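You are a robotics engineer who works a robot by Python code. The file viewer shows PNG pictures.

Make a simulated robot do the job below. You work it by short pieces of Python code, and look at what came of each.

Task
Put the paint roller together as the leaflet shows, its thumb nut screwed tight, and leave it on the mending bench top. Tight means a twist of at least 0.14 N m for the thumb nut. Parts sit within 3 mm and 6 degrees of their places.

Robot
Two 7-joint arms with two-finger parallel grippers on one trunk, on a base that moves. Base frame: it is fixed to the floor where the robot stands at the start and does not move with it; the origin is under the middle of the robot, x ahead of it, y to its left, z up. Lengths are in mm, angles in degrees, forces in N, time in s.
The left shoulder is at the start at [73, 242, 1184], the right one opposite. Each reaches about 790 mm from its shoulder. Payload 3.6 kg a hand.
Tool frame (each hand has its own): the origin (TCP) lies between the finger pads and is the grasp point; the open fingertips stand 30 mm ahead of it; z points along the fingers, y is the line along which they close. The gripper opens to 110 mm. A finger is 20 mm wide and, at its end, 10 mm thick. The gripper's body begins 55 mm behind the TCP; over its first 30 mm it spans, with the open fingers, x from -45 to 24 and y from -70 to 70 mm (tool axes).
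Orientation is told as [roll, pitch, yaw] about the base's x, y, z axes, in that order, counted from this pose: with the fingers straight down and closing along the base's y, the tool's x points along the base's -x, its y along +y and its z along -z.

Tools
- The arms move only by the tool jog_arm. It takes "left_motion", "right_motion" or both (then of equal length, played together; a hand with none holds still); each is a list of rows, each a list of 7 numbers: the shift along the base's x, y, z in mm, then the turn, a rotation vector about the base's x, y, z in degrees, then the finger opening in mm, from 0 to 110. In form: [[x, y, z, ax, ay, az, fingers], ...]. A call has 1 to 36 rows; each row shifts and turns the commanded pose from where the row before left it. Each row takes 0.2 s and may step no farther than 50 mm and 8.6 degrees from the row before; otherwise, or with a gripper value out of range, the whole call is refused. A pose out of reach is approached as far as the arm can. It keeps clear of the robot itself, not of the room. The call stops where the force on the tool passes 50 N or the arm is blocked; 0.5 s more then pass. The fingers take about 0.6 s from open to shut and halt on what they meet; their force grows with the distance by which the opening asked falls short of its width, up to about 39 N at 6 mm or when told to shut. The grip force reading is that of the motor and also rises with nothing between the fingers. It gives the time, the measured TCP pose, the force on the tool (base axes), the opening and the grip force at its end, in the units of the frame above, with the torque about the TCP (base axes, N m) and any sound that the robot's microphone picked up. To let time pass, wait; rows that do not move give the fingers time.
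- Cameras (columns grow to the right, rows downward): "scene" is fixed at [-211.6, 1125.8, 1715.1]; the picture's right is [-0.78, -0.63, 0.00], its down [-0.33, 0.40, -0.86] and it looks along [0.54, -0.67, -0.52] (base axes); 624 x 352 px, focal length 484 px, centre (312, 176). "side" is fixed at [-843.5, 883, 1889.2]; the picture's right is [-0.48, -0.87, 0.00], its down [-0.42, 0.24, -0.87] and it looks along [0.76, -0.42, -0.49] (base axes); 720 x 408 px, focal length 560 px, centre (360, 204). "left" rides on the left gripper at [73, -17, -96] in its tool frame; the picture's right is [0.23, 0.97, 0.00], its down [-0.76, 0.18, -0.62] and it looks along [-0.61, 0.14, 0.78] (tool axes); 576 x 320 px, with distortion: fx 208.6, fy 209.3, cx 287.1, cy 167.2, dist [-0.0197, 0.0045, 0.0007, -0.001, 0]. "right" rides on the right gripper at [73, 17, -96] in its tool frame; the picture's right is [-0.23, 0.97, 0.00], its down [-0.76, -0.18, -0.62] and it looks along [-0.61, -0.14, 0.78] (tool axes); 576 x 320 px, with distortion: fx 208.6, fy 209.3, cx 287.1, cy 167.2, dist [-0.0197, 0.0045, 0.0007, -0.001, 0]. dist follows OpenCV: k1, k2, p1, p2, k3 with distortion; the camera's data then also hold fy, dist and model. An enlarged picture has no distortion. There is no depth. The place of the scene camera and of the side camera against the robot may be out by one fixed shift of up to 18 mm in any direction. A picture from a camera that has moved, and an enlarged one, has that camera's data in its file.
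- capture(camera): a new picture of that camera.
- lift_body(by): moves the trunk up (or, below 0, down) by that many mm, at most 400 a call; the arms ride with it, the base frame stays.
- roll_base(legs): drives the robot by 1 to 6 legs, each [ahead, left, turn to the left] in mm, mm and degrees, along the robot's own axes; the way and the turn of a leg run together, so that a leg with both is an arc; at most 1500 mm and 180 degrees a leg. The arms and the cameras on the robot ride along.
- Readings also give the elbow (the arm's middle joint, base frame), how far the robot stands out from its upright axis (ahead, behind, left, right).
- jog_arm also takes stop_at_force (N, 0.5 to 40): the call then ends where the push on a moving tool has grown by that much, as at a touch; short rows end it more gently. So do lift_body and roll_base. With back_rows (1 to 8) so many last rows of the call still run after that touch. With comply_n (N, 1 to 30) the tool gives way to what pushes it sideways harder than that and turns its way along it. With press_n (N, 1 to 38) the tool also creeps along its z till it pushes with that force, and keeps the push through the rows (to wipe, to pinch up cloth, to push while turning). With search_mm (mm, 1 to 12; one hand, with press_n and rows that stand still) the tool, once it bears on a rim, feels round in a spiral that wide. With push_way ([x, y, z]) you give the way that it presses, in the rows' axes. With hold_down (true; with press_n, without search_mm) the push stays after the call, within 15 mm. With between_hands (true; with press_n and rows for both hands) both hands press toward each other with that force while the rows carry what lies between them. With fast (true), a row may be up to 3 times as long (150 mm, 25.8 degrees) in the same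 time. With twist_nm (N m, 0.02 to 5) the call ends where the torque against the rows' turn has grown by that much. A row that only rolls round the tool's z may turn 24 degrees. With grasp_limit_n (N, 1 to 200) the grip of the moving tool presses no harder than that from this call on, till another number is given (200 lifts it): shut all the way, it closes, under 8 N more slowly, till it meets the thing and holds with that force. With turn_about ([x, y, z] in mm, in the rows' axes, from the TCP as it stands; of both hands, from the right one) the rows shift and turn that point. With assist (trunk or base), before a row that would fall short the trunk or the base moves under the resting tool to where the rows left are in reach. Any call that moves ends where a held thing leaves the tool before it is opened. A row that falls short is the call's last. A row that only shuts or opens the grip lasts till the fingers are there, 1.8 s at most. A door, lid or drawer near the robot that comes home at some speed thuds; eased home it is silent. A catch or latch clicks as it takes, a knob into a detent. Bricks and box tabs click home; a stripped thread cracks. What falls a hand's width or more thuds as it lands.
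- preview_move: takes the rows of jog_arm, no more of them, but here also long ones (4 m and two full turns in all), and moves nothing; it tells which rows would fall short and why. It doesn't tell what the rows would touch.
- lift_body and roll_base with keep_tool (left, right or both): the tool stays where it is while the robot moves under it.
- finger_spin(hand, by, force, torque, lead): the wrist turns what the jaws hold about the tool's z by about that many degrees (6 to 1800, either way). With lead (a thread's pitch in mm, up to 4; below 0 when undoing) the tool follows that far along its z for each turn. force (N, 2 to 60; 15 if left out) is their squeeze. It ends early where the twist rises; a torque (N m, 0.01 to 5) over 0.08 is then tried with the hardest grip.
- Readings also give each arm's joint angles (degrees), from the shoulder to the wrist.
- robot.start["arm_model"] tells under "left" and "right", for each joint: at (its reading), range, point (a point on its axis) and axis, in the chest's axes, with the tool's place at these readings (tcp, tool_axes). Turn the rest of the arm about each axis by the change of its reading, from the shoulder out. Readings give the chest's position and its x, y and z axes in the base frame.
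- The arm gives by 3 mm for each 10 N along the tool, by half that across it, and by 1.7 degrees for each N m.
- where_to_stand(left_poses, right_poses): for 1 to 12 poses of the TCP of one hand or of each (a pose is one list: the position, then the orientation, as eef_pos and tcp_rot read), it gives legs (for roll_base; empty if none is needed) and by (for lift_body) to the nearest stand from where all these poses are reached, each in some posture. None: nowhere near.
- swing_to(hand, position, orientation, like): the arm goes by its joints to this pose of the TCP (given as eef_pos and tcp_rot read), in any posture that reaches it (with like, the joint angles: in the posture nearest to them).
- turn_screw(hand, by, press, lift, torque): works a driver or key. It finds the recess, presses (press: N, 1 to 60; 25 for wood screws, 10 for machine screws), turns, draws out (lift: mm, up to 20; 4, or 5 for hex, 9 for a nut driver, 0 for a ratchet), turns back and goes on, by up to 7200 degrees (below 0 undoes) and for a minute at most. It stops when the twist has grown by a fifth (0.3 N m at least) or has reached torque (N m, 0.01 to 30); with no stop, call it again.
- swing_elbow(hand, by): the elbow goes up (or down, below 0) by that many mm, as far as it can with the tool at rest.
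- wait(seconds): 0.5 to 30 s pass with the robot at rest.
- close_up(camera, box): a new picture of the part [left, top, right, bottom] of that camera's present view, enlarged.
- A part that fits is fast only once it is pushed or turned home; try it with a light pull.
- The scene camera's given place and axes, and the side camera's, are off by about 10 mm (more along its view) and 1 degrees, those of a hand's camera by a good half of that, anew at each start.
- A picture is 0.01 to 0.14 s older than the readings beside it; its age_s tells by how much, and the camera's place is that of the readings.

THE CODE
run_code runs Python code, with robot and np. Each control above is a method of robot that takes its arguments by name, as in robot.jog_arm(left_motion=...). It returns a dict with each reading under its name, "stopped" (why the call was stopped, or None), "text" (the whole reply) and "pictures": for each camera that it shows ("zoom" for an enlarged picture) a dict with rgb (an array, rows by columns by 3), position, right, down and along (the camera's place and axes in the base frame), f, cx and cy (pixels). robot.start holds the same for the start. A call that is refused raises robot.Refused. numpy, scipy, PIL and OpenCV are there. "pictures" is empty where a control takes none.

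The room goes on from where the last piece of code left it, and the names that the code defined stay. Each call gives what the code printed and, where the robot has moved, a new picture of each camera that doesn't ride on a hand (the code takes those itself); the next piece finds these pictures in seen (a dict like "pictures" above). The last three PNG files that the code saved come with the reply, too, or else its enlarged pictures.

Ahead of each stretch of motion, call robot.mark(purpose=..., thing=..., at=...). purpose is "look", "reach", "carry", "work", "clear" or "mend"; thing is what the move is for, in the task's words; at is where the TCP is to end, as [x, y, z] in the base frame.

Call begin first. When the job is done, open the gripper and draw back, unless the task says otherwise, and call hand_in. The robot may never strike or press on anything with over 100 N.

Request:
begin()

```text
The code runs in /workdir/runs/start0.
time: 0.0
left_eef_pos: [445.6, 258.6, 1082.6]
left_tcp_rot: [0.0, 0.0, 0.1]
left_contact_force: [0.2, 1.0, 0.1]
left_torque: [0.01, 0.0, -0.02]
left_finger_gap: 109.9
left_gripper_force: 0.0
left_joint angles: [105.6, 55.6, -82.2, 112.6, 143.5, -125.9, 102.7]
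left_elbow: [272.4, 485.3, 1212.2]
right_eef_pos: [385.1, -141.5, 1093.5]
right_tcp_rot: [0.0, 0.0, 0.0]
right_contact_force: [-0.7, -0.7, 0.2]
right_torque: [-0.01, 0.02, 0.0]
right_finger_gap: 109.8
right_gripper_force: 0.2
right_joint angles: [111.7, 40.1, -84.9, 121.6, -114.1, 118.5, -137.3]
right_elbow: [322.1, -424.3, 1246.4]
trunk travel left (down, up): [-300.0, 463.0]
robot x, y, heading: [2.2, -1.5, -0.0]
stands out: [500.0, 328.0, 550.0, 484.0]
chest position: [53.7, -0.3, 1186.9]
chest axes: [[0.989, 0.0, -0.148], [0.0, 1.0, -0.0001], [0.148, 0.0001, 0.989]]
at 0 s; pictures: scene, side
```

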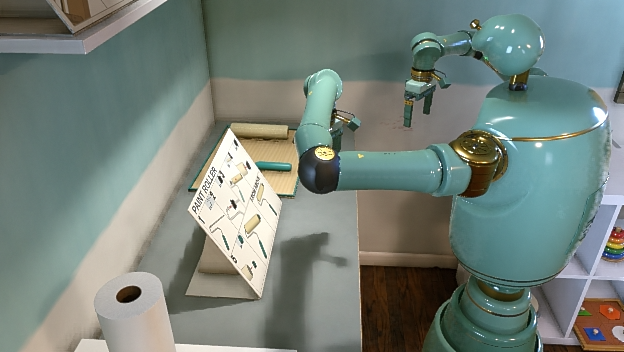

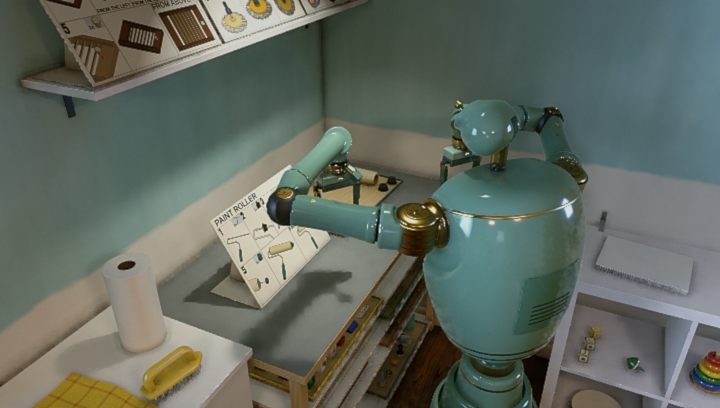

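```python
from PIL import Image
import cv2
def save(p,name,s=1):
    im=Image.fromarray(p['rgb'])
    if s!=1: im=im.resize((int(im.width*s),int(im.height*s)),Image.LANCZOS)
    im.save(name)
print(robot.start.keys())
L0=robot.capture(camera='left'); R0=robot.capture(camera='right')
print(L0.keys(), L0['pictures'].keys())
save(L0['pictures']['left'],'l.png',2); save(R0['pictures']['right'],'r.png',2)
z=robot.close_up(camera='scene',box=[180,115,310,305]); save(z['pictures']['zoom'],'z.png')
print({k:v for k,v in L0['pictures']['left'].items() if k!='rgb'})
print(robot.start['arm_model'])
```

```text
dict_keys(['stopped', 'text', 'time', 'left_eef_pos', 'left_tcp_rot', 'left_contact_force', 'left_torque', 'left_finger_gap', 'left_gripper_force', 'left_joint angles', 'left_elbow', 'right_eef_pos', 'right_tcp_rot', 'right_contact_force', 'right_torque', 'right_finger_gap', 'right_gripper_force', 'right_joint angles', 'right_elbow', 'trunk travel left (down, up)', 'robot x, y, heading', 'stands out', 'chest position', 'chest axes', 'pictures', 'arm_model'])
dict_keys(['stopped', 'text', 'taken', 'pictures']) dict_keys(['left'])
{'position': array([ 372.5,  240.4, 1177. ]), 'right': array([-0.2293,  0.9733,  0.0011]), 'down': array([0.7616, 0.1787, 0.6229]), 'along': array([ 0.6061,  0.1437, -0.7823]), 'f': 208.6, 'cx': 287.1, 'cy': 167.2, 'fy': 209.3, 'dist': array([-0.0197,  0.0045,  0.0007, -0.001 ,  0.    ]), 'model': 'radial', 'age_s': 0.038}
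{'left': {'at': [105.56, 55.56, -82.19, 112.62, 143.48, -125.92, 102.68], 'range': [[-66.0, 170.0], [-23.0, 147.0], [-147.0, 147.0], [2.0, 144.0], [-164.0, 164.0], [-164.0, 164.0], [-172.0, 172.0]], 'point': [[19.3, 173.6, 0.2], [19.3, 241.6, 0.2], [70.3, 318.8, 14.4], [211.2, 482.6, 57.8], [278.8, 421.6, 90.3], [373.4, 258.2, 142.2], [381.6, 258.2, 87.8]], 'axis': [[0.0, -1.0, -0.0001], [-0.2687, -0.0001, 0.9632], [-0.5447, -0.8247, -0.152], [0.3741, -0.0768, -0.9242], [-0.4832, 0.8344, -0.2649], [-0.91, 0.1895, 0.3689], [-0.1487, 0.0005, 0.9889]], 'slides': [False, False, False, False, False, False, False], 'tcp': [401.7, 258.1, -45.7], 'tool_axes': [[-0.9889, -0.001, -0.1487], [-0.0009, 1.0, -0.0006], [0.1487, -0.0005, -0.9889]]}, 'right': {'at': [111.73, 40.13, -84.88, 121.62, -114.15, 118.48, -137.27], 'range': [[-66.0, 170.0], [-23.0, 147.0], [-147.0, 147.0], [2.0, 144.0], [-164.0, 164.0], [-164.0, 164.0], [-172.0, 172.0]], 'point': [[19.3, -173.7, 0.2], [19.3, -241.8, 0.2], [85.8, -302.1, 26.7], [257.3, -420.6, 98.0], [293.4, -334.1, 121.4], [314.4, -140.9, 145.8], [322.5, -140.9, 91.4]], 'axis': [[0.0, -1.0, -0.0001], [0.3707, 0.0001, -0.9287], [0.7101, -0.6445, 0.2834], [-0.4226, -0.0683, 0.9037], [0.1072, 0.9864, 0.1246], [-0.5078, 0.6357, -0.5814], [0.1476, 0.0, -0.9891]], 'slides': [False, False, False, False, False, False, False], 'tcp': [342.5, -140.9, -42.1], 'tool_axes': [[-0.9891, -0.0007, -0.1476], [-0.0007, 1.0, -0.0001], [0.1476, 0.0, -0.9891]]}}
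at 0 s; pictures: l.png, r.png, z.png
```

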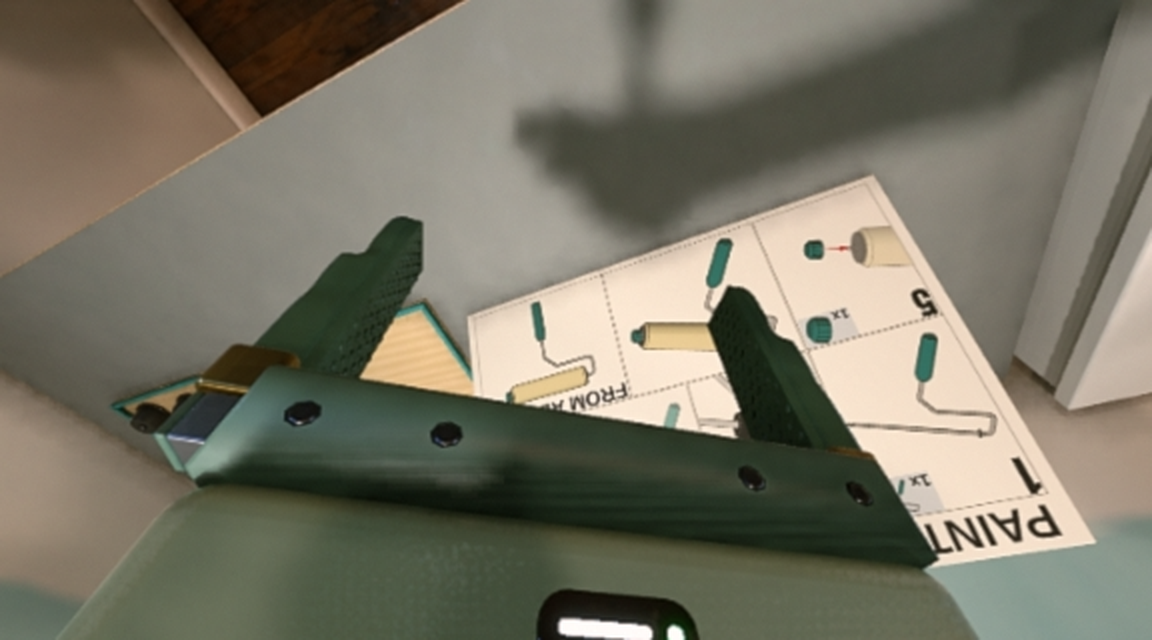

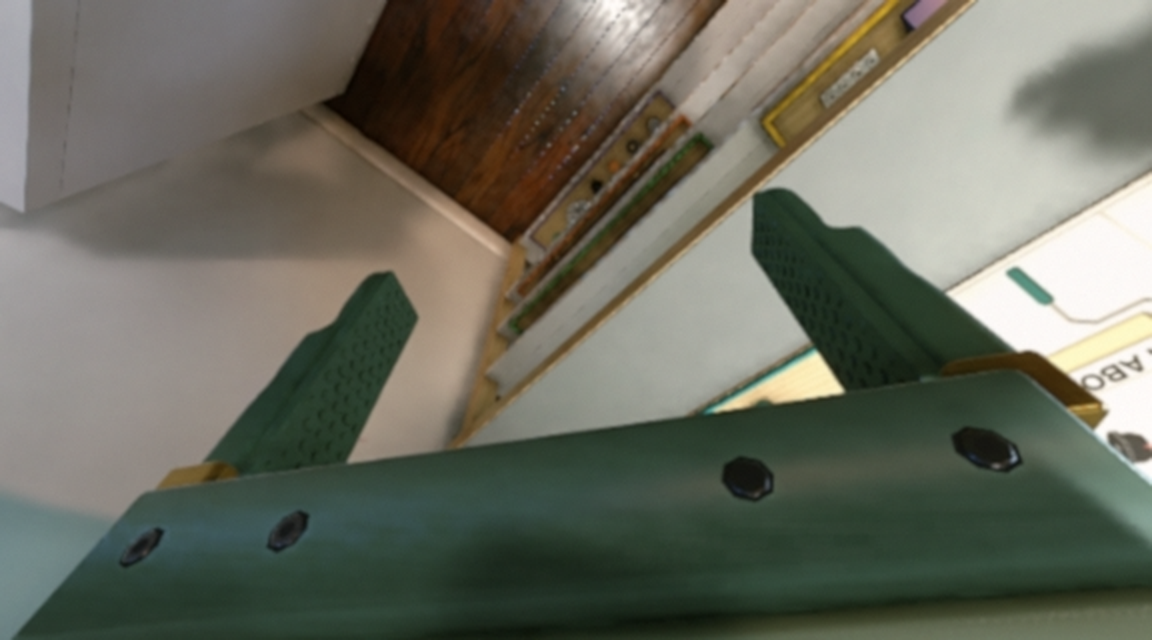

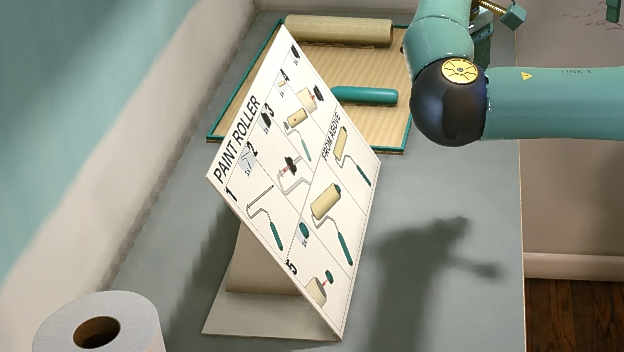

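```python
def cu(cam,box,name=None):
    z=robot.close_up(camera=cam,box=box)['pictures']['zoom']
    if name: save(z,name)
    return z
z1=cu('scene',[185,125,290,215]); print(z1['rgb'].shape,{k:v for k,v in z1.items() if k!='rgb'})
z2=cu('scene',[185,200,290,305])
z3=cu('side',[205,160,335,310])
save(z1,'a.png',2);save(z2,'b.png',2);save(z3,'c.png',2)
```

```text
(352, 624, 3) {'position': array([-211.6, 1125.8, 1715.1]), 'right': array([-0.7763, -0.6303,  0.    ]), 'down': array([-0.3253,  0.4006, -0.8566]), 'along': array([ 0.5399, -0.665 , -0.516 ]), 'f': 1891.2, 'cx': 603.4, 'cy': 199.5, 'age_s': 0.032}
at 0 s; pictures: a.png, b.png, c.png
```

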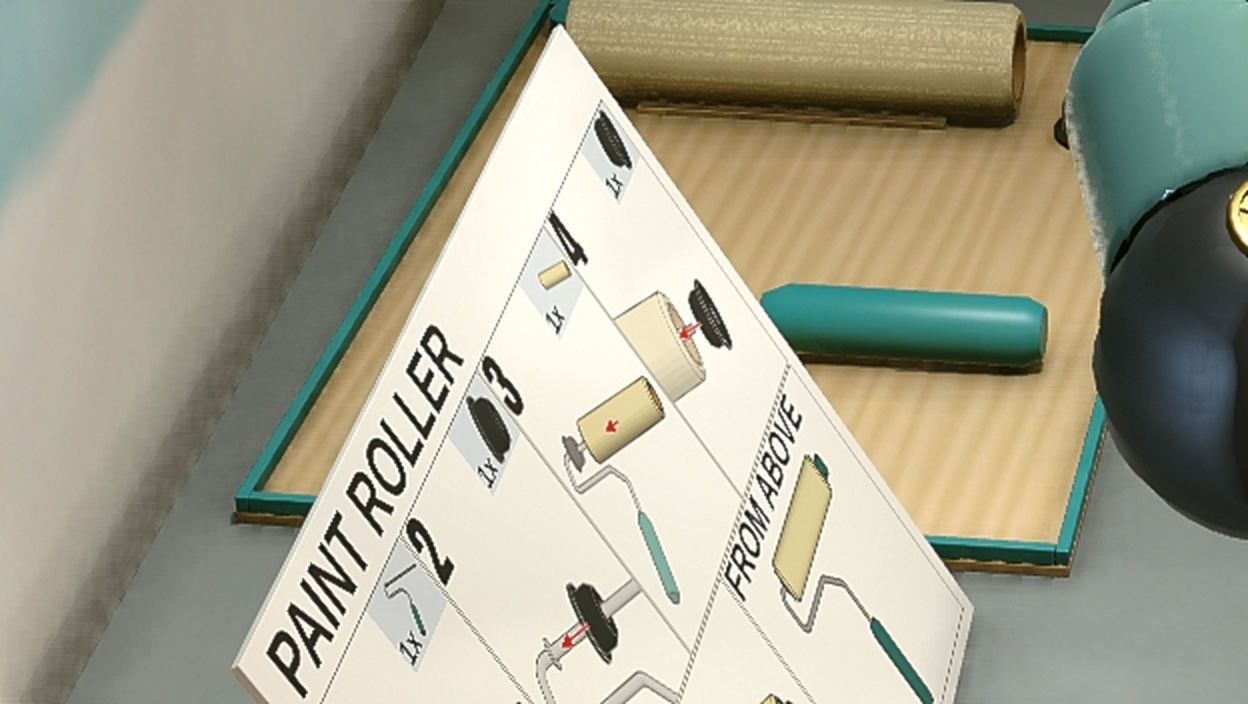

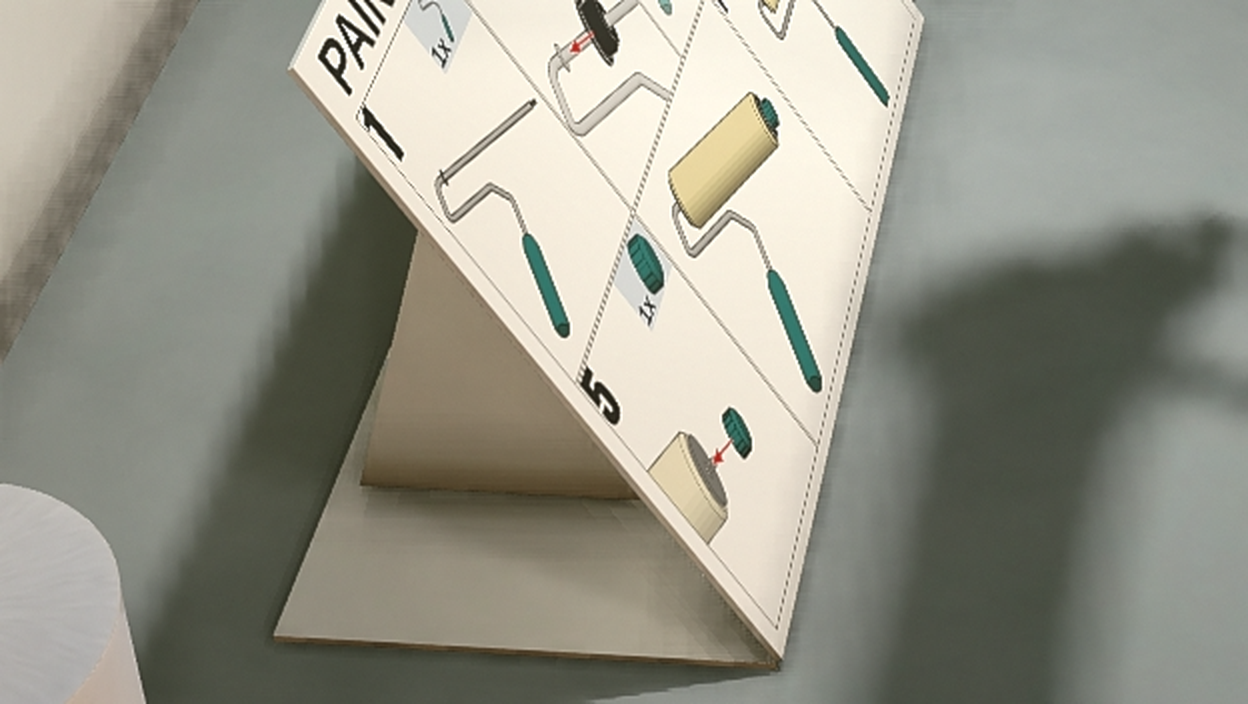

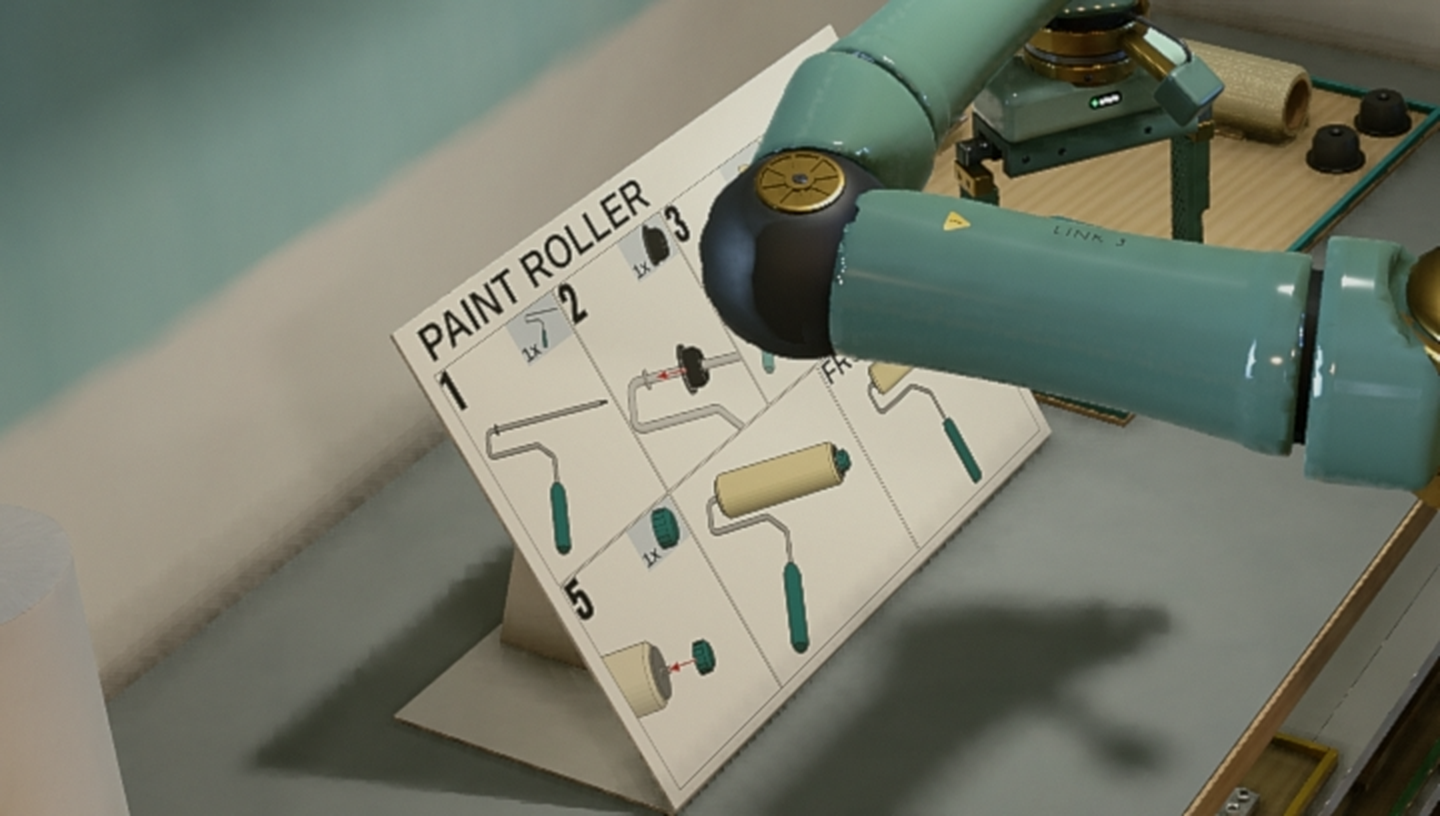

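```python
def mosaic(cam,box,k=6):
    W,H={'scene':(624,352),'side':(720,408),'left':(576,320),'right':(576,320)}[cam]
    base=robot.capture(camera=cam)['pictures'][cam]
    l,t,r,b=box
    out=np.zeros(((b-t)*k,(r-l)*k,3),np.uint8)
    w,h=W//k,H//k
    for y in range(t,b,h-6):
        for x in range(l,r,w-6):
            x0=min(max(x-3,0),W-w); y0=min(max(y-3,0),H-h)
            z=cu(cam,[x0,y0,x0+w,y0+h])
            s=z['f']/base['f']
            # out px (u,v) -> base px -> zoom px
            u=np.arange((x-l)*k,min((x-l+w-6)*k,(r-l)*k)); v=np.arange((y-t)*k,min((y-t+h-6)*k,(b-t)*k))
            U,V=np.meshgrid(u,v)
            bx=l+U/k; by=t+V/k
            mx=((bx-base['cx'])*s+z['cx']).astype(np.float32); my=((by-base['cy'])*s+z['cy']).astype(np.float32)
            out[v[0]:v[-1]+1,u[0]:u[-1]+1]=cv2.remap(z['rgb'],mx,my,cv2.INTER_CUBIC,borderMode=cv2.BORDER_REPLICATE)
    p=dict(base); p['rgb']=out; p['f']=base['f']*k; p['cx']=(base['cx']-l)*k; p['cy']=(base['cy']-t)*k
    return p
M=mosaic('scene',[180,115,305,305]); save(M,'m.png')
src=np.float32([[187.6,210],[230.4,128.7],[282.5,203],[261,299]])
src=(src-[180,115])*6
dst=np.float32([[20,20],[1420,20],[1420,1020],[20,1020]])
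Hh=cv2.getPerspectiveTransform(src.astype(np.float32),dst)
Image.fromarray(cv2.warpPerspective(M['rgb'],Hh,(1440,1040),flags=cv2.INTER_CUBIC)).save('leaf.png')
z=cu('side',[310,155,420,215]); save(z,'c.png',2)
```

```text
at 0 s; pictures: m.png, leaf.png, c.png
```

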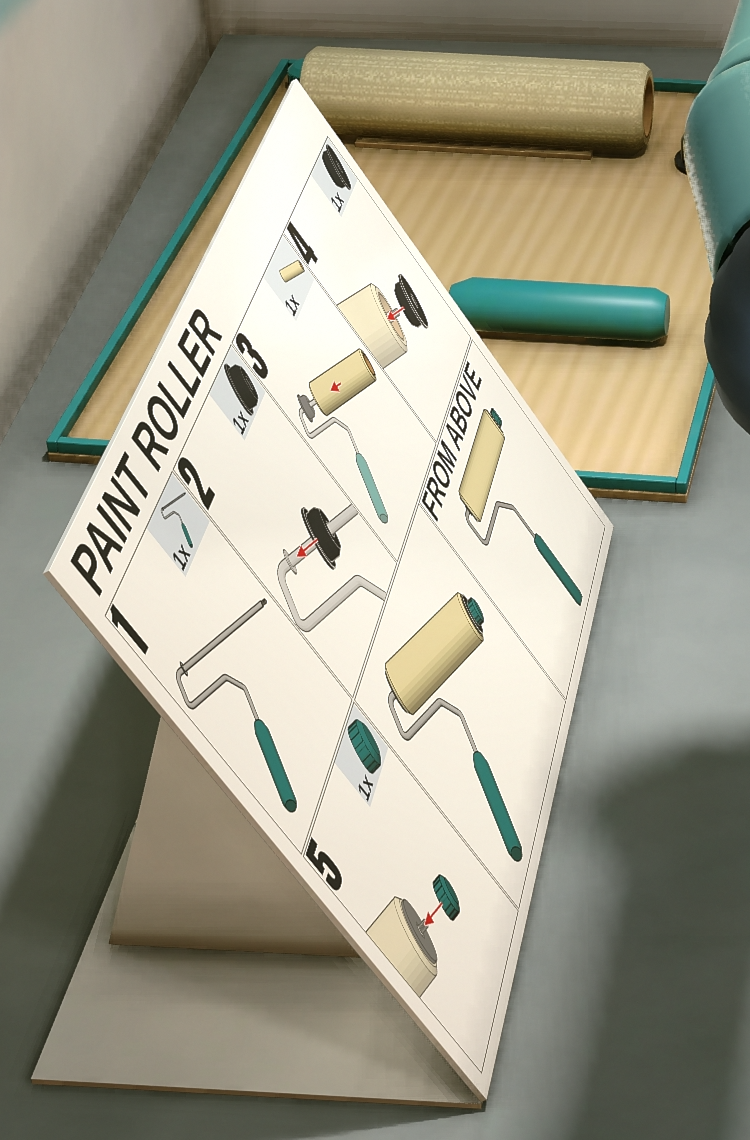

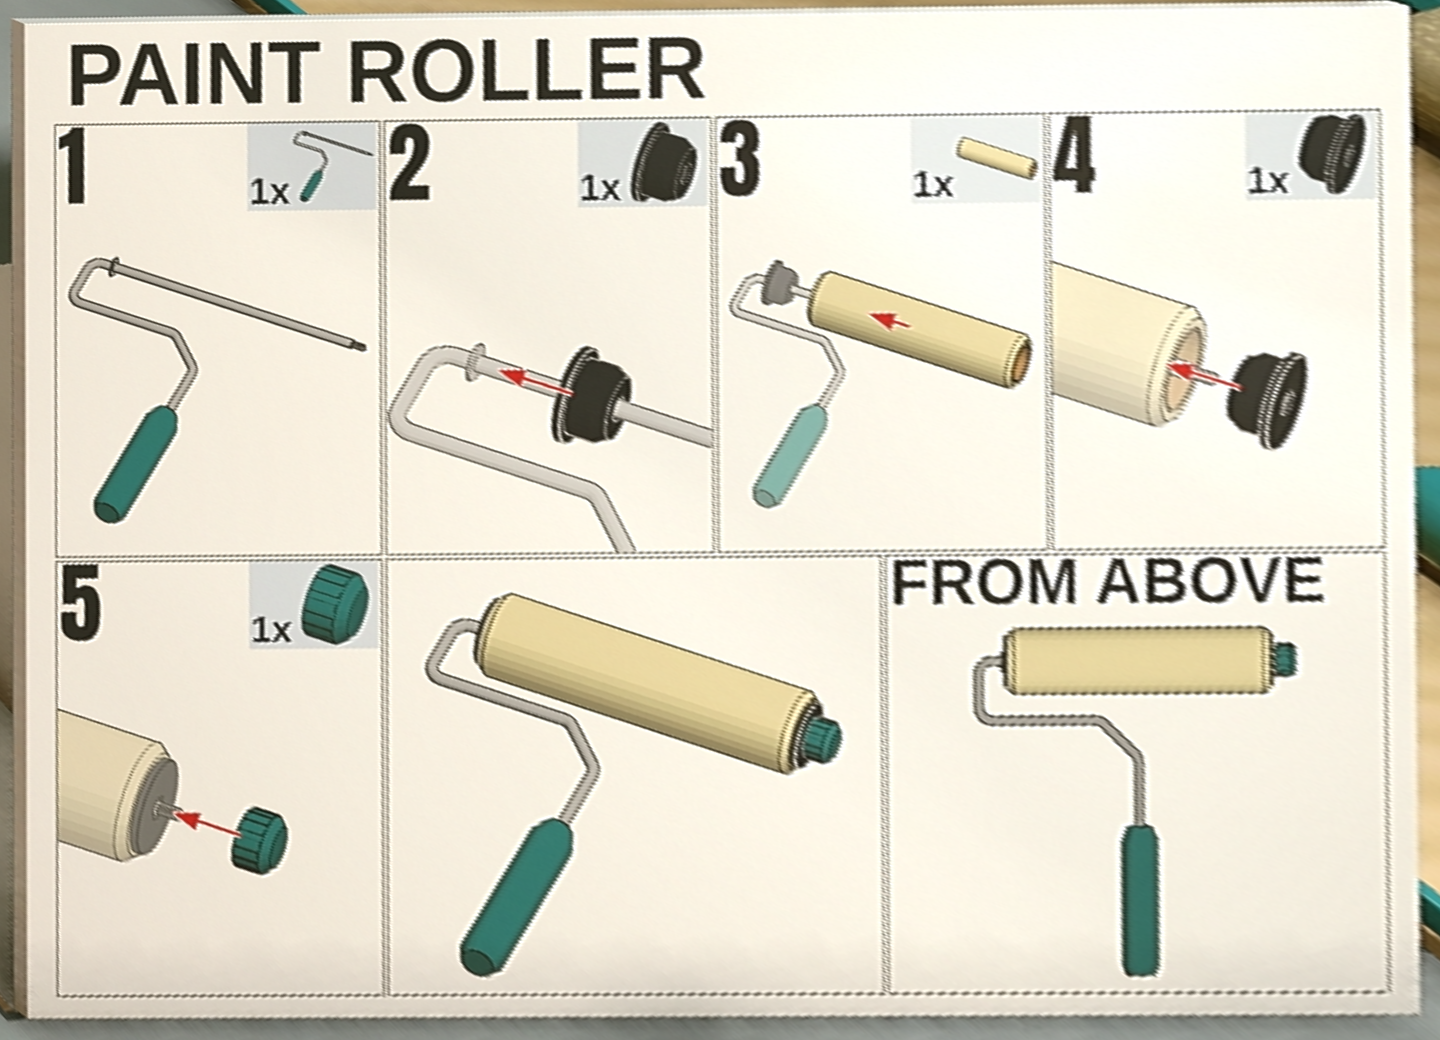

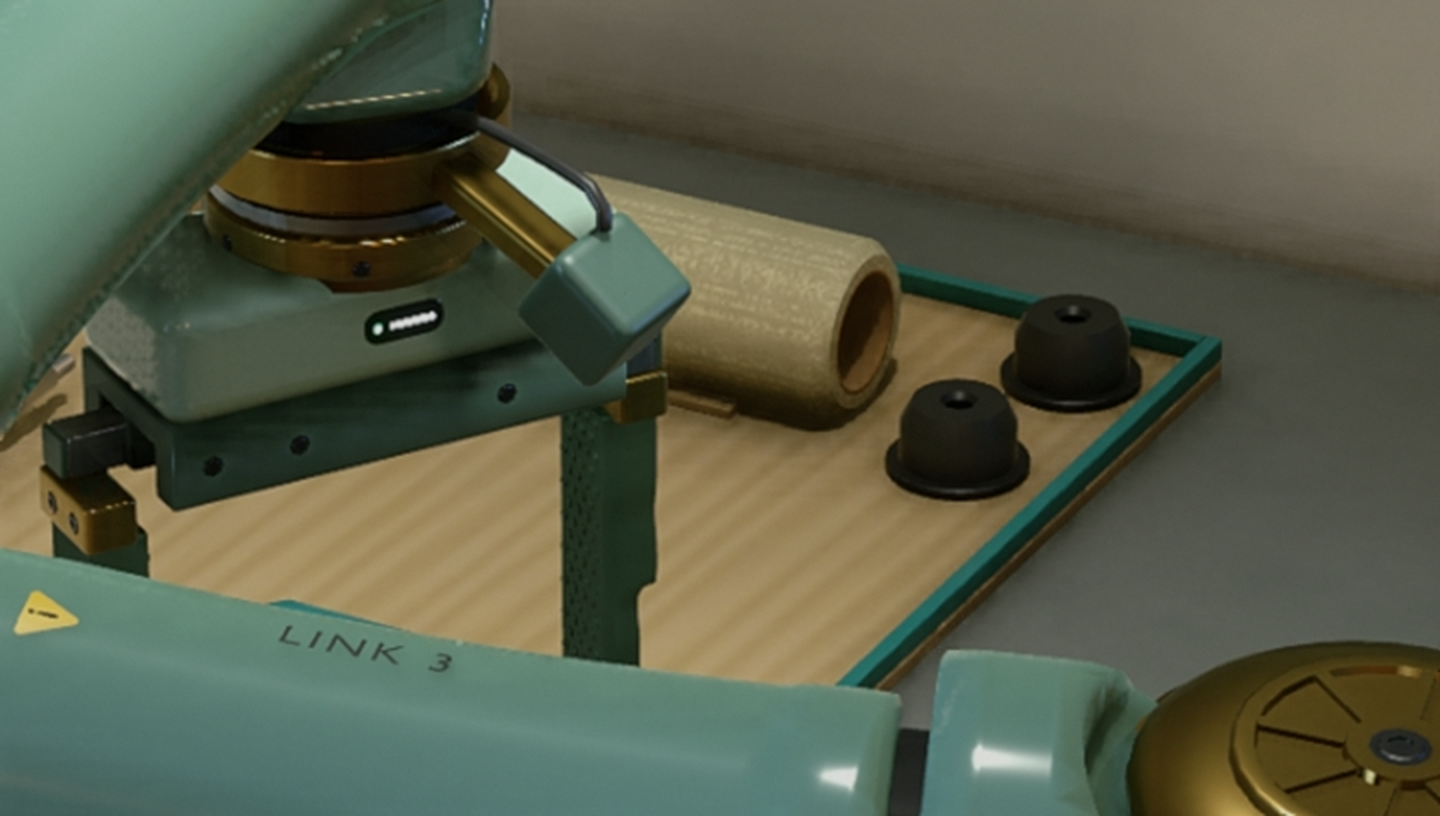

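```python
from scipy.spatial.transform import Rotation as Rot
def ray(p,u,v):
    if 'dist' in p and p.get('dist') is not None:
        K=np.array([[p['f'],0,p['cx']],[0,p.get('fy',p['f']),p['cy']],[0,0,1]])
        x,y=cv2.undistortPoints(np.array([[[u,v]]],float),K,np.array(p['dist'],float))[0,0]
    else:
        x=(u-p['cx'])/p['f']; y=(v-p['cy'])/p['f']
    d=np.array(p['along'])+x*np.array(p['right'])+y*np.array(p['down'])
    return np.array(p['position'],float),d/np.linalg.norm(d)
def proj(p,P):
    d=np.array(P,float)-p['position']
    x=d@p['right']/(d@p['along']); y=d@p['down']/(d@p['along'])
    if 'dist' in p and p.get('dist') is not None:
        k1,k2,p1,p2,k3=p['dist']; r2=x*x+y*y; s=1+k1*r2+k2*r2*r2+k3*r2**3
        x,y=x*s+2*p1*x*y+p2*(r2+2*x*x), y*s+p1*(r2+2*y*y)+2*p2*x*y
    return np.array([x*p['f']+p['cx'],y*p.get('fy',p['f'])+p['cy']]).T
def tri(*obs):
    A=np.zeros((3,3));b=np.zeros(3);rs=[]
    for p,u,v in obs:
        o,d=ray(p,u,v); Mx=np.eye(3)-np.outer(d,d); A+=Mx;b+=Mx@o; rs.append((o,Mx))
    P=np.linalg.solve(A,b)
    return P.round(1),[round(float(np.linalg.norm(Mx@(P-o))),1) for o,Mx in rs]
def onz(p,u,v,z):
    o,d=ray(p,u,v); return (o+d*(z-o[2])/d[2]).round(1)
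np.set_printoptions(suppress=True,precision=2,linewidth=160)
l0=L0['pictures']['left']; r0=R0['pictures']['right']
sc0=robot.start['pictures']['scene']; sd0=robot.start['pictures']['side']
print('TL',tri((M,47,571),(z3,391/2,335/2),(l0,1096/2,543/2)))
print('BL',tri((M,486,1102),(z3,677/2,810/2),(l0,874/2,175/2)))
print('BR',tri((M,613,526),(z3,1051/2,431/2),(l0,468/2,316/2)))
print('TR',tri((M,295,79),(z3,831/2,25/2)))
print('tray near corner',tri((M,686,478),(z3,1132/2,412/2),(l0,423/2,302/2)))
zc=z
print('tray far corner',tri((zc,1218/2,340/2),(l0,112/2,405/2)))
```

```text
TL (array([ 556. ,  602.2, 1075.3]), [18.4, 7.9, 17.1])
BL (array([431. , 515. , 820.9]), [14.7, 8.6, 8.1])
BR (array([653.1, 185.8, 835.8]), [19.3, 14.8, 13.4])
TR (array([ 855.4,  222.3, 1054.4]), [7.1, 7.1])
tray near corner (array([639.7, 138.9, 844.8]), [22.4, 19.1, 15.7])
tray far corner (array([1061.7, -397.1,  726.6]), [17.3, 17.3])
at 0 s; pictures: none, as the robot has not moved
```

```python
Z=828
for n,p,u,v in [('edge sc',sc0,361,350),('edge sc',sc0,358,200),('edge l',l0,0,276/2),('edge l',l0,468/2,0),('edge r',r0,450/2,447/2),('edge r',r0,975/2,0),
  ('tray near sc',M,686,490),('tray near l',l0,423/2,302/2),('tray near sd',z3,1132/2,420/2),('tray far l',l0,112/2,405/2),('tray far sd',zc,1218/2,360/2),('tray back near',M,46,455),('tray back far',M,285,68),
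  ('cap1',zc,957/2,465/2),('cap2',zc,1071/2,378/2),('bench corner',sc0,216,121),('wall',sc0,211,120),('bench L corner',sd0,304,380)]:
    print(n,onz(p,u,v,Z))
print('handle',onz(M,450,297,Z+18),onz(M,668,315,Z+18))
print('sleeve',onz(M,300,92,Z+30),onz(M,650,105,Z+30), onz(zc,866/2,335/2,Z+30))
z=cu('scene',[300,60,460,150]); save(z,'a.png',2)
z=cu('side',[300,100,480,202]); save(z,'b.png',2)
z=cu('scene',[205,110,265,144]); save(z,'c.png',2)
```

```text
edge sc [158.9 496.5 828. ]
edge sc [503.    5.9 828. ]
edge l [ 699.4 -257.2  828. ]
edge l [385.7 172.3 828. ]
edge r [ 754.6 -407.4  828. ]
edge r [371.9 147.  828. ]
tray near sc [678.3 122.7 828. ]
tray near l [637.1 146.5 828. ]
tray near sd [642.  116.6 828. ]
tray far l [ 884.4 -233.5  828. ]
tray far sd [ 912.5 -298.1  828. ]
tray back near [981.8 323.1 828. ]
tray back far [1257.7 -109.5  828. ]
cap1 [ 890.7 -187.   828. ]
cap2 [ 924.6 -250.   828. ]
bench corner [1337.6 -114.9  828. ]
wall [1362.7 -108.1  828. ]
bench L corner [105.9 516.  828. ]
handle [909.1  73.3 846. ] [792.6   6.6 846. ]
sleeve [1171.7  -48.1  858. ] [ 973.9 -182.8  858. ] [ 931.3 -177.4  858. ]
at 0 s; pictures: a.png, b.png, c.png
```

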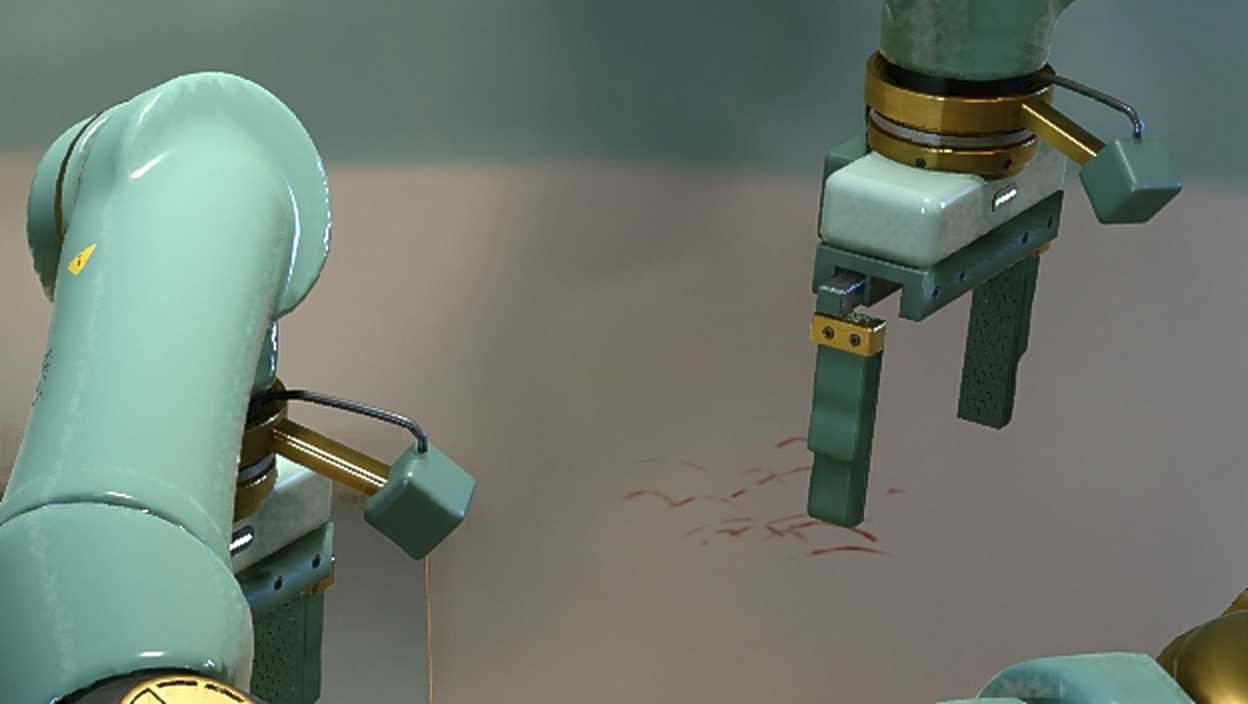

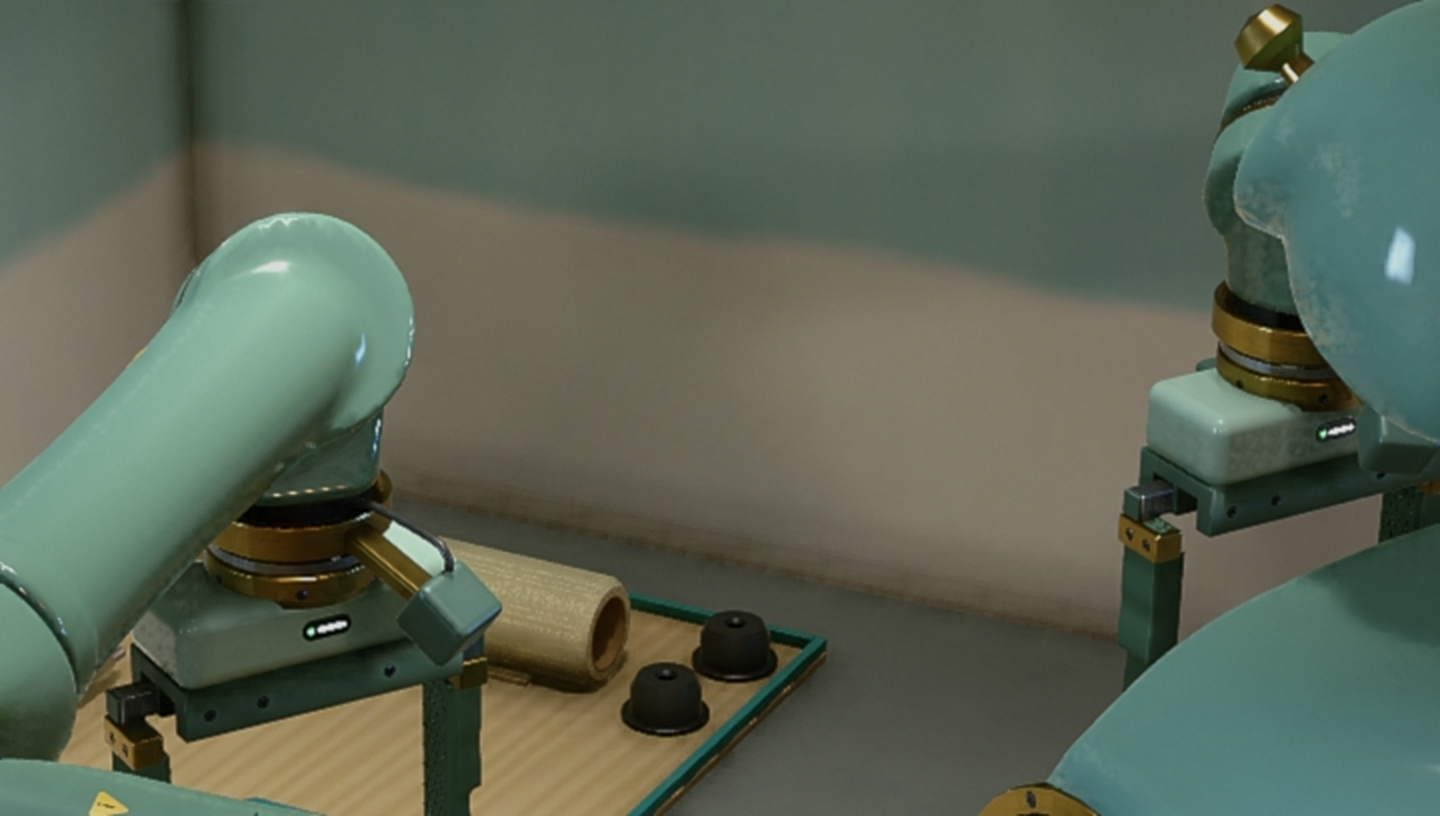

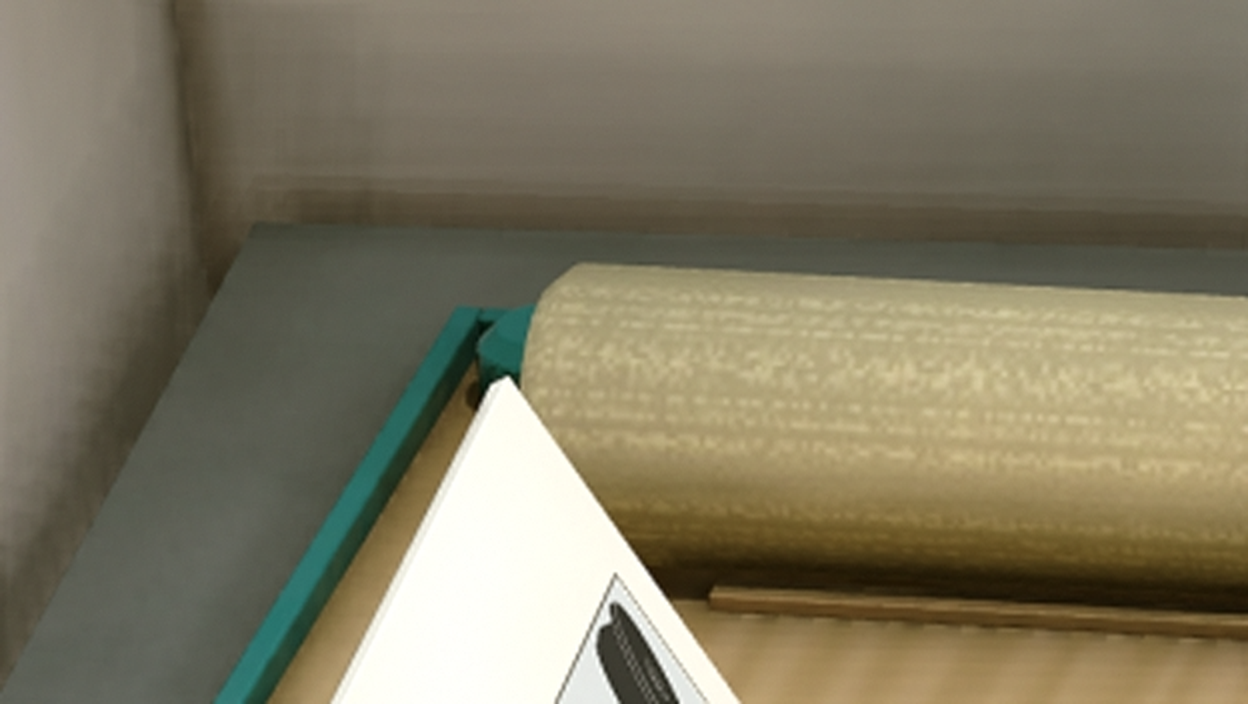

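```python
TH=np.radians(35)
A=np.array([np.cos(TH),np.sin(TH),0]); B=np.array([-np.sin(TH),np.cos(TH),0]); UP=np.array([0,0,1.])
def ab(P): P=np.array(P,float); return np.array([P@A,P@B,P[2]]).round(1)
def xyz(a,b,z): return a*A+b*B+z*UP
for n,p,u,v,zz in [('skirt r',r0,330/2,102/2,0),('skirt r',r0,512/2,243/2,0),('shelf foot r',r0,345/2,92/2,0),('shelf foot2 r',r0,386/2,0,0),('skirt l',l0,262/2,120/2,0),('skirt l',l0,165/2,0,0),
   ('skirt sc',sc0,365,266,0),('skirt sc',sc0,455,268,0),('bench leg r',r0,515/2,247/2,0),('bench far corner r',r0,450/2,447/2,828),
   ('edge',r0,975/2,0,828),('edge l',l0,0,276/2,828),('edge l',l0,468/2,0,828)]:
    print(n,ab(onz(p,u,v,zz)))
for zz in (700,800,900):
    print(zz,'shelf top',ab(onz(r0,25/2,210/2,zz)),ab(onz(sd0,578,290,zz)),ab(onz(sd0,720,335,zz)),ab(onz(sd0,590,225,zz)),ab(onz(sd0,720,258,zz)))
z=cu('side',[380,200,720,408]); save(z,'a.png',2)
z=cu('scene',[340,180,624,352]); save(z,'b.png',2)
def rpy_to_R(rpy):
    R0=np.diag([-1.,1,-1]); return Rot.from_euler('xyz',rpy,degrees=True).as_matrix()@R0
def R_to_rpy(Rm):
    R0=np.diag([-1.,1,-1]); return Rot.from_matrix(Rm@R0.T).as_euler('xyz',degrees=True)
for poses in ([list(xyz(930,-720,860))+[0,0,35]],[list(xyz(610,-690,860))+[0,0,35]]):
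    print(robot.where_to_stand(right_poses=[[float(x) for x in p] for p in poses])['text'])
```

```text
skirt r [-149.2 -841.8    0. ]
skirt r [ 432.3 -847.8    0. ]
shelf foot r [-129.8 -794.5    0. ]
shelf foot2 r [-136.8 -556.7    0. ]
skirt l [ 359.3 -848.7    0. ]
skirt l [  93.4 -855.5    0. ]
skirt sc [ 332.  -902.5    0. ]
skirt sc [-136.6 -920.4    0. ]
bench leg r [ 447.6 -852.5    0. ]
bench far corner r [ 384.5 -766.5  828. ]
edge [389.  -92.9 828. ]
edge l [ 425.4 -611.8  828. ]
edge l [414.8 -80.1 828. ]
700 shelf top [-189.1 -880.3  700. ] [-182.9 -500.4  700. ] [-605.1 -457.7  700. ] [-170.1 -972.2  700. ] [-632.9 -933.9  700. ]
800 shelf top [-112.7 -758.4  800. ] [-183.1 -356.8  800. ] [-569.8 -317.6  800. ] [-171.3 -789.   800. ] [-595.2 -753.8  800. ]
900 shelf top [ -36.1 -636.5  900. ] [-183.1 -213.2  900. ] [-534.5 -177.7  900. ] [-172.6 -605.8  900. ] [-557.5 -573.8  900. ]
legs: [[450.0, -375.0, 0.0], [0.0, 0.0, 90.0]]
by: -200.0
legs: [[225.0, -75.0, 0.0], [0.0, 0.0, 15.0]]
by: -200.0
at 0 s; pictures: scene, side, a.png, b.png
```

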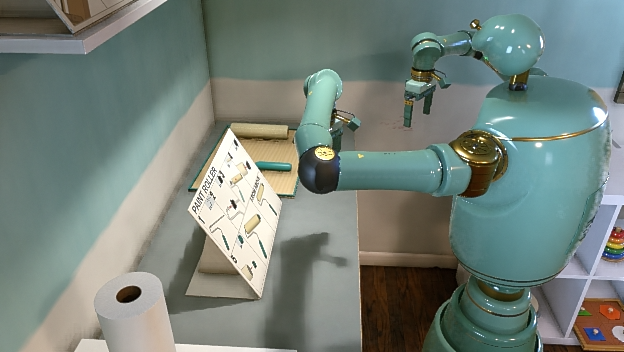

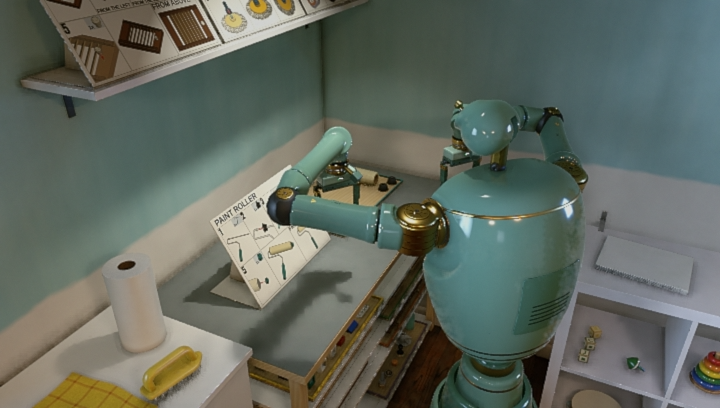

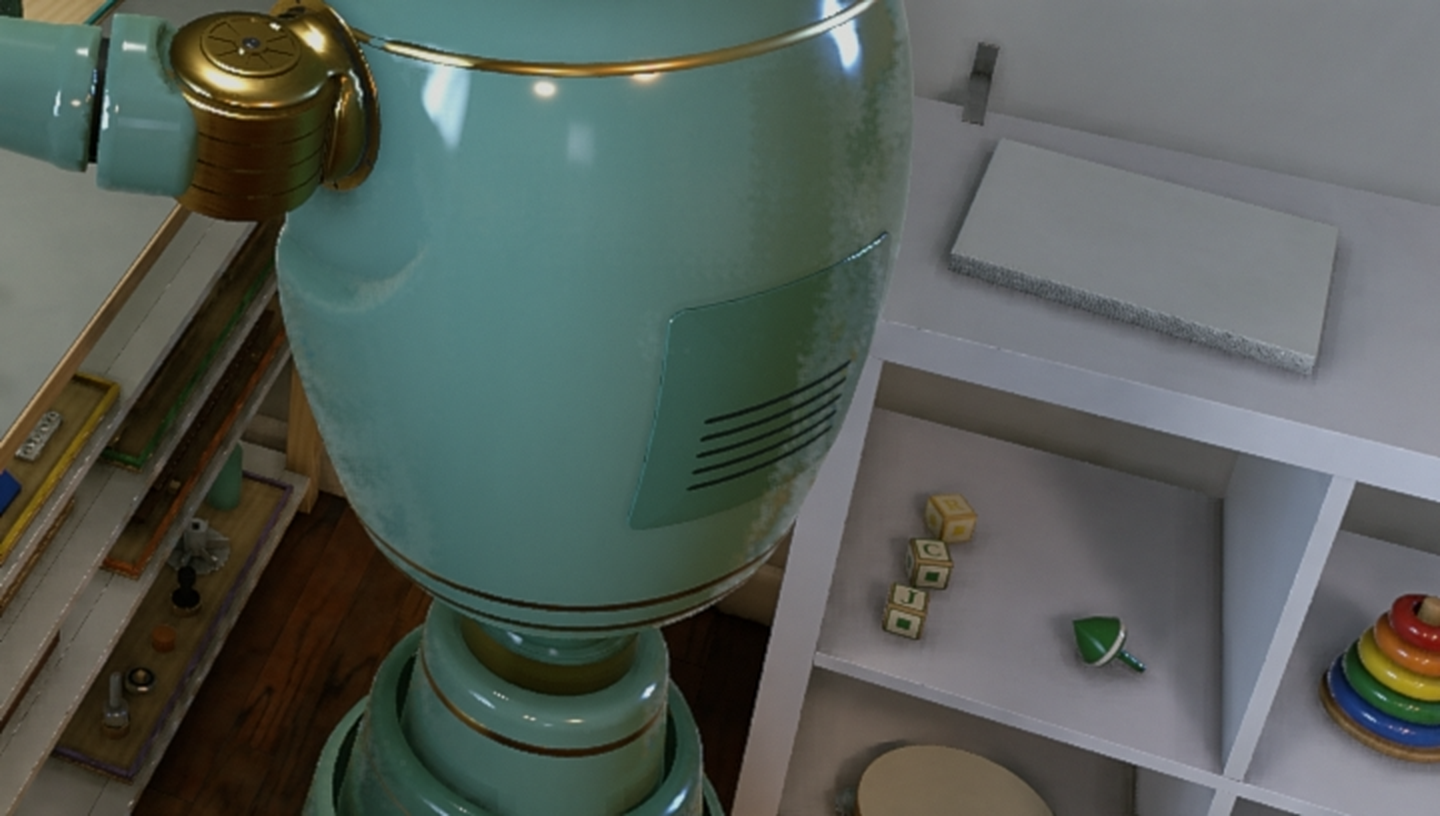

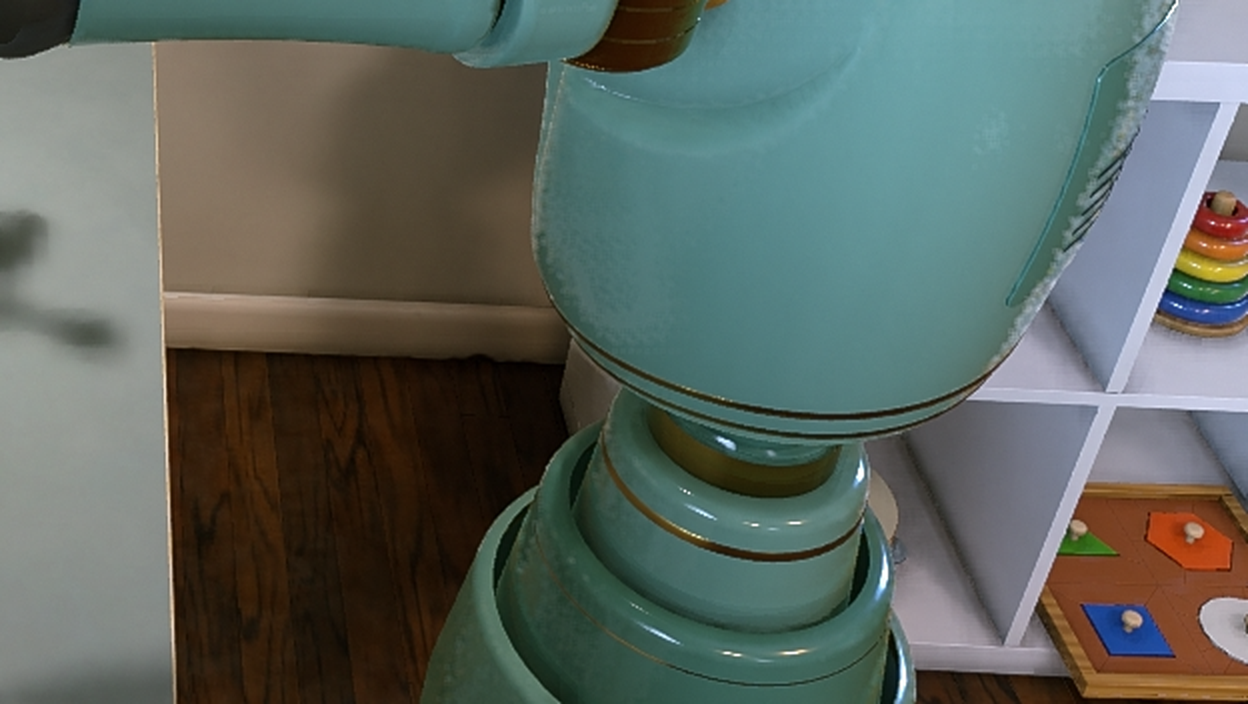

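```python
from scipy.optimize import least_squares
za=cu('scene',[300,60,460,150]); zb=cu('side',[300,100,480,202])
lz=cu('left',[0,120,288,280]); save(lz,'a.png',2)
lz2=cu('left',[216,60,576,280]); save(lz2,'b.png',2)
rz=cu('right',[288,60,576,240]); save(rz,'c.png',2)
for P in [(930,-720,860),(1100,-720,860),(1300,-720,860),(900,-680,860),(800,-680,860),(700,-680,860),(610,-690,860),(700,-450,860),(900,0,860),(1000,0,860)]:
    for o in ([0,0,35],[0,-40,0]):
        r=robot.where_to_stand(right_poses=[[float(x) for x in list(xyz(*P))+o]])
        lg=r.get('legs')
        print(P,o,lg,r.get('by'), ab([lg[0][0],lg[0][1],0]) if lg else None)
```

```text
(930, -720, 860) [0, 0, 35] [[450.0, -375.0, 0.0], [0.0, 0.0, 90.0]] -200.0 [ 153.5 -565.3    0. ]
(930, -720, 860) [0, -40, 0] [[375.0, -300.0, 0.0], [0.0, 0.0, 60.0]] -200.0 [ 135.1 -460.8    0. ]
(1100, -720, 860) [0, 0, 35] None None None
(1100, -720, 860) [0, -40, 0] [[450.0, -375.0, 0.0], [0.0, 0.0, 90.0]] -200.0 [ 153.5 -565.3    0. ]
(1300, -720, 860) [0, 0, 35] None None None
(1300, -720, 860) [0, -40, 0] None None None
(900, -680, 860) [0, 0, 35] [[450.0, -375.0, 0.0], [0.0, 0.0, 90.0]] -200.0 [ 153.5 -565.3    0. ]
(900, -680, 860) [0, -40, 0] [[300.0, -150.0, 0.0], [0.0, 0.0, 60.0]] -100.0 [ 159.7 -294.9    0. ]
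(800, -680, 860) [0, 0, 35] [[300.0, -150.0, 0.0], [0.0, 0.0, 60.0]] -100.0 [ 159.7 -294.9    0. ]
(800, -680, 860) [0, -40, 0] [[225.0, -75.0, 0.0], [0.0, 0.0, 30.0]] -200.0 [ 141.3 -190.5    0. ]
(700, -680, 860) [0, 0, 35] [[300.0, -150.0, 0.0], [0.0, 0.0, 30.0]] -100.0 [ 159.7 -294.9    0. ]
(700, -680, 860) [0, -40, 0] [[150.0, 0.0, 0.0], [0.0, 0.0, 15.0]] -200.0 [122.9 -86.    0. ]
(610, -690, 860) [0, 0, 35] [[225.0, -75.0, 0.0], [0.0, 0.0, 15.0]] -200.0 [ 141.3 -190.5    0. ]
(610, -690, 860) [0, -40, 0] [[150.0, 0.0, 0.0]] -200.0 [122.9 -86.    0. ]
(700, -450, 860) [0, 0, 35] [[150.0, 75.0, 0.0], [0.0, 0.0, 30.0]] -100.0 [165.9 -24.6   0. ]
(700, -450, 860) [0, -40, 0] [[75.0, 0.0, 0.0], [0.0, 0.0, 15.0]] -200.0 [ 61.4 -43.    0. ]
(900, 0, 860) [0, 0, 35] [[75.0, 150.0, 0.0], [0.0, 0.0, 90.0]] -200.0 [147.5  79.9   0. ]
(900, 0, 860) [0, -40, 0] [[75.0, 150.0, 0.0], [0.0, 0.0, 60.0]] -100.0 [147.5  79.9   0. ]
(1000, 0, 860) [0, 0, 35] None None None
(1000, 0, 860) [0, -40, 0] [[75.0, 150.0, 0.0], [0.0, 0.0, 90.0]] -200.0 [147.5  79.9   0. ]
at 0 s; pictures: scene, side, a.png, b.png, c.png
```

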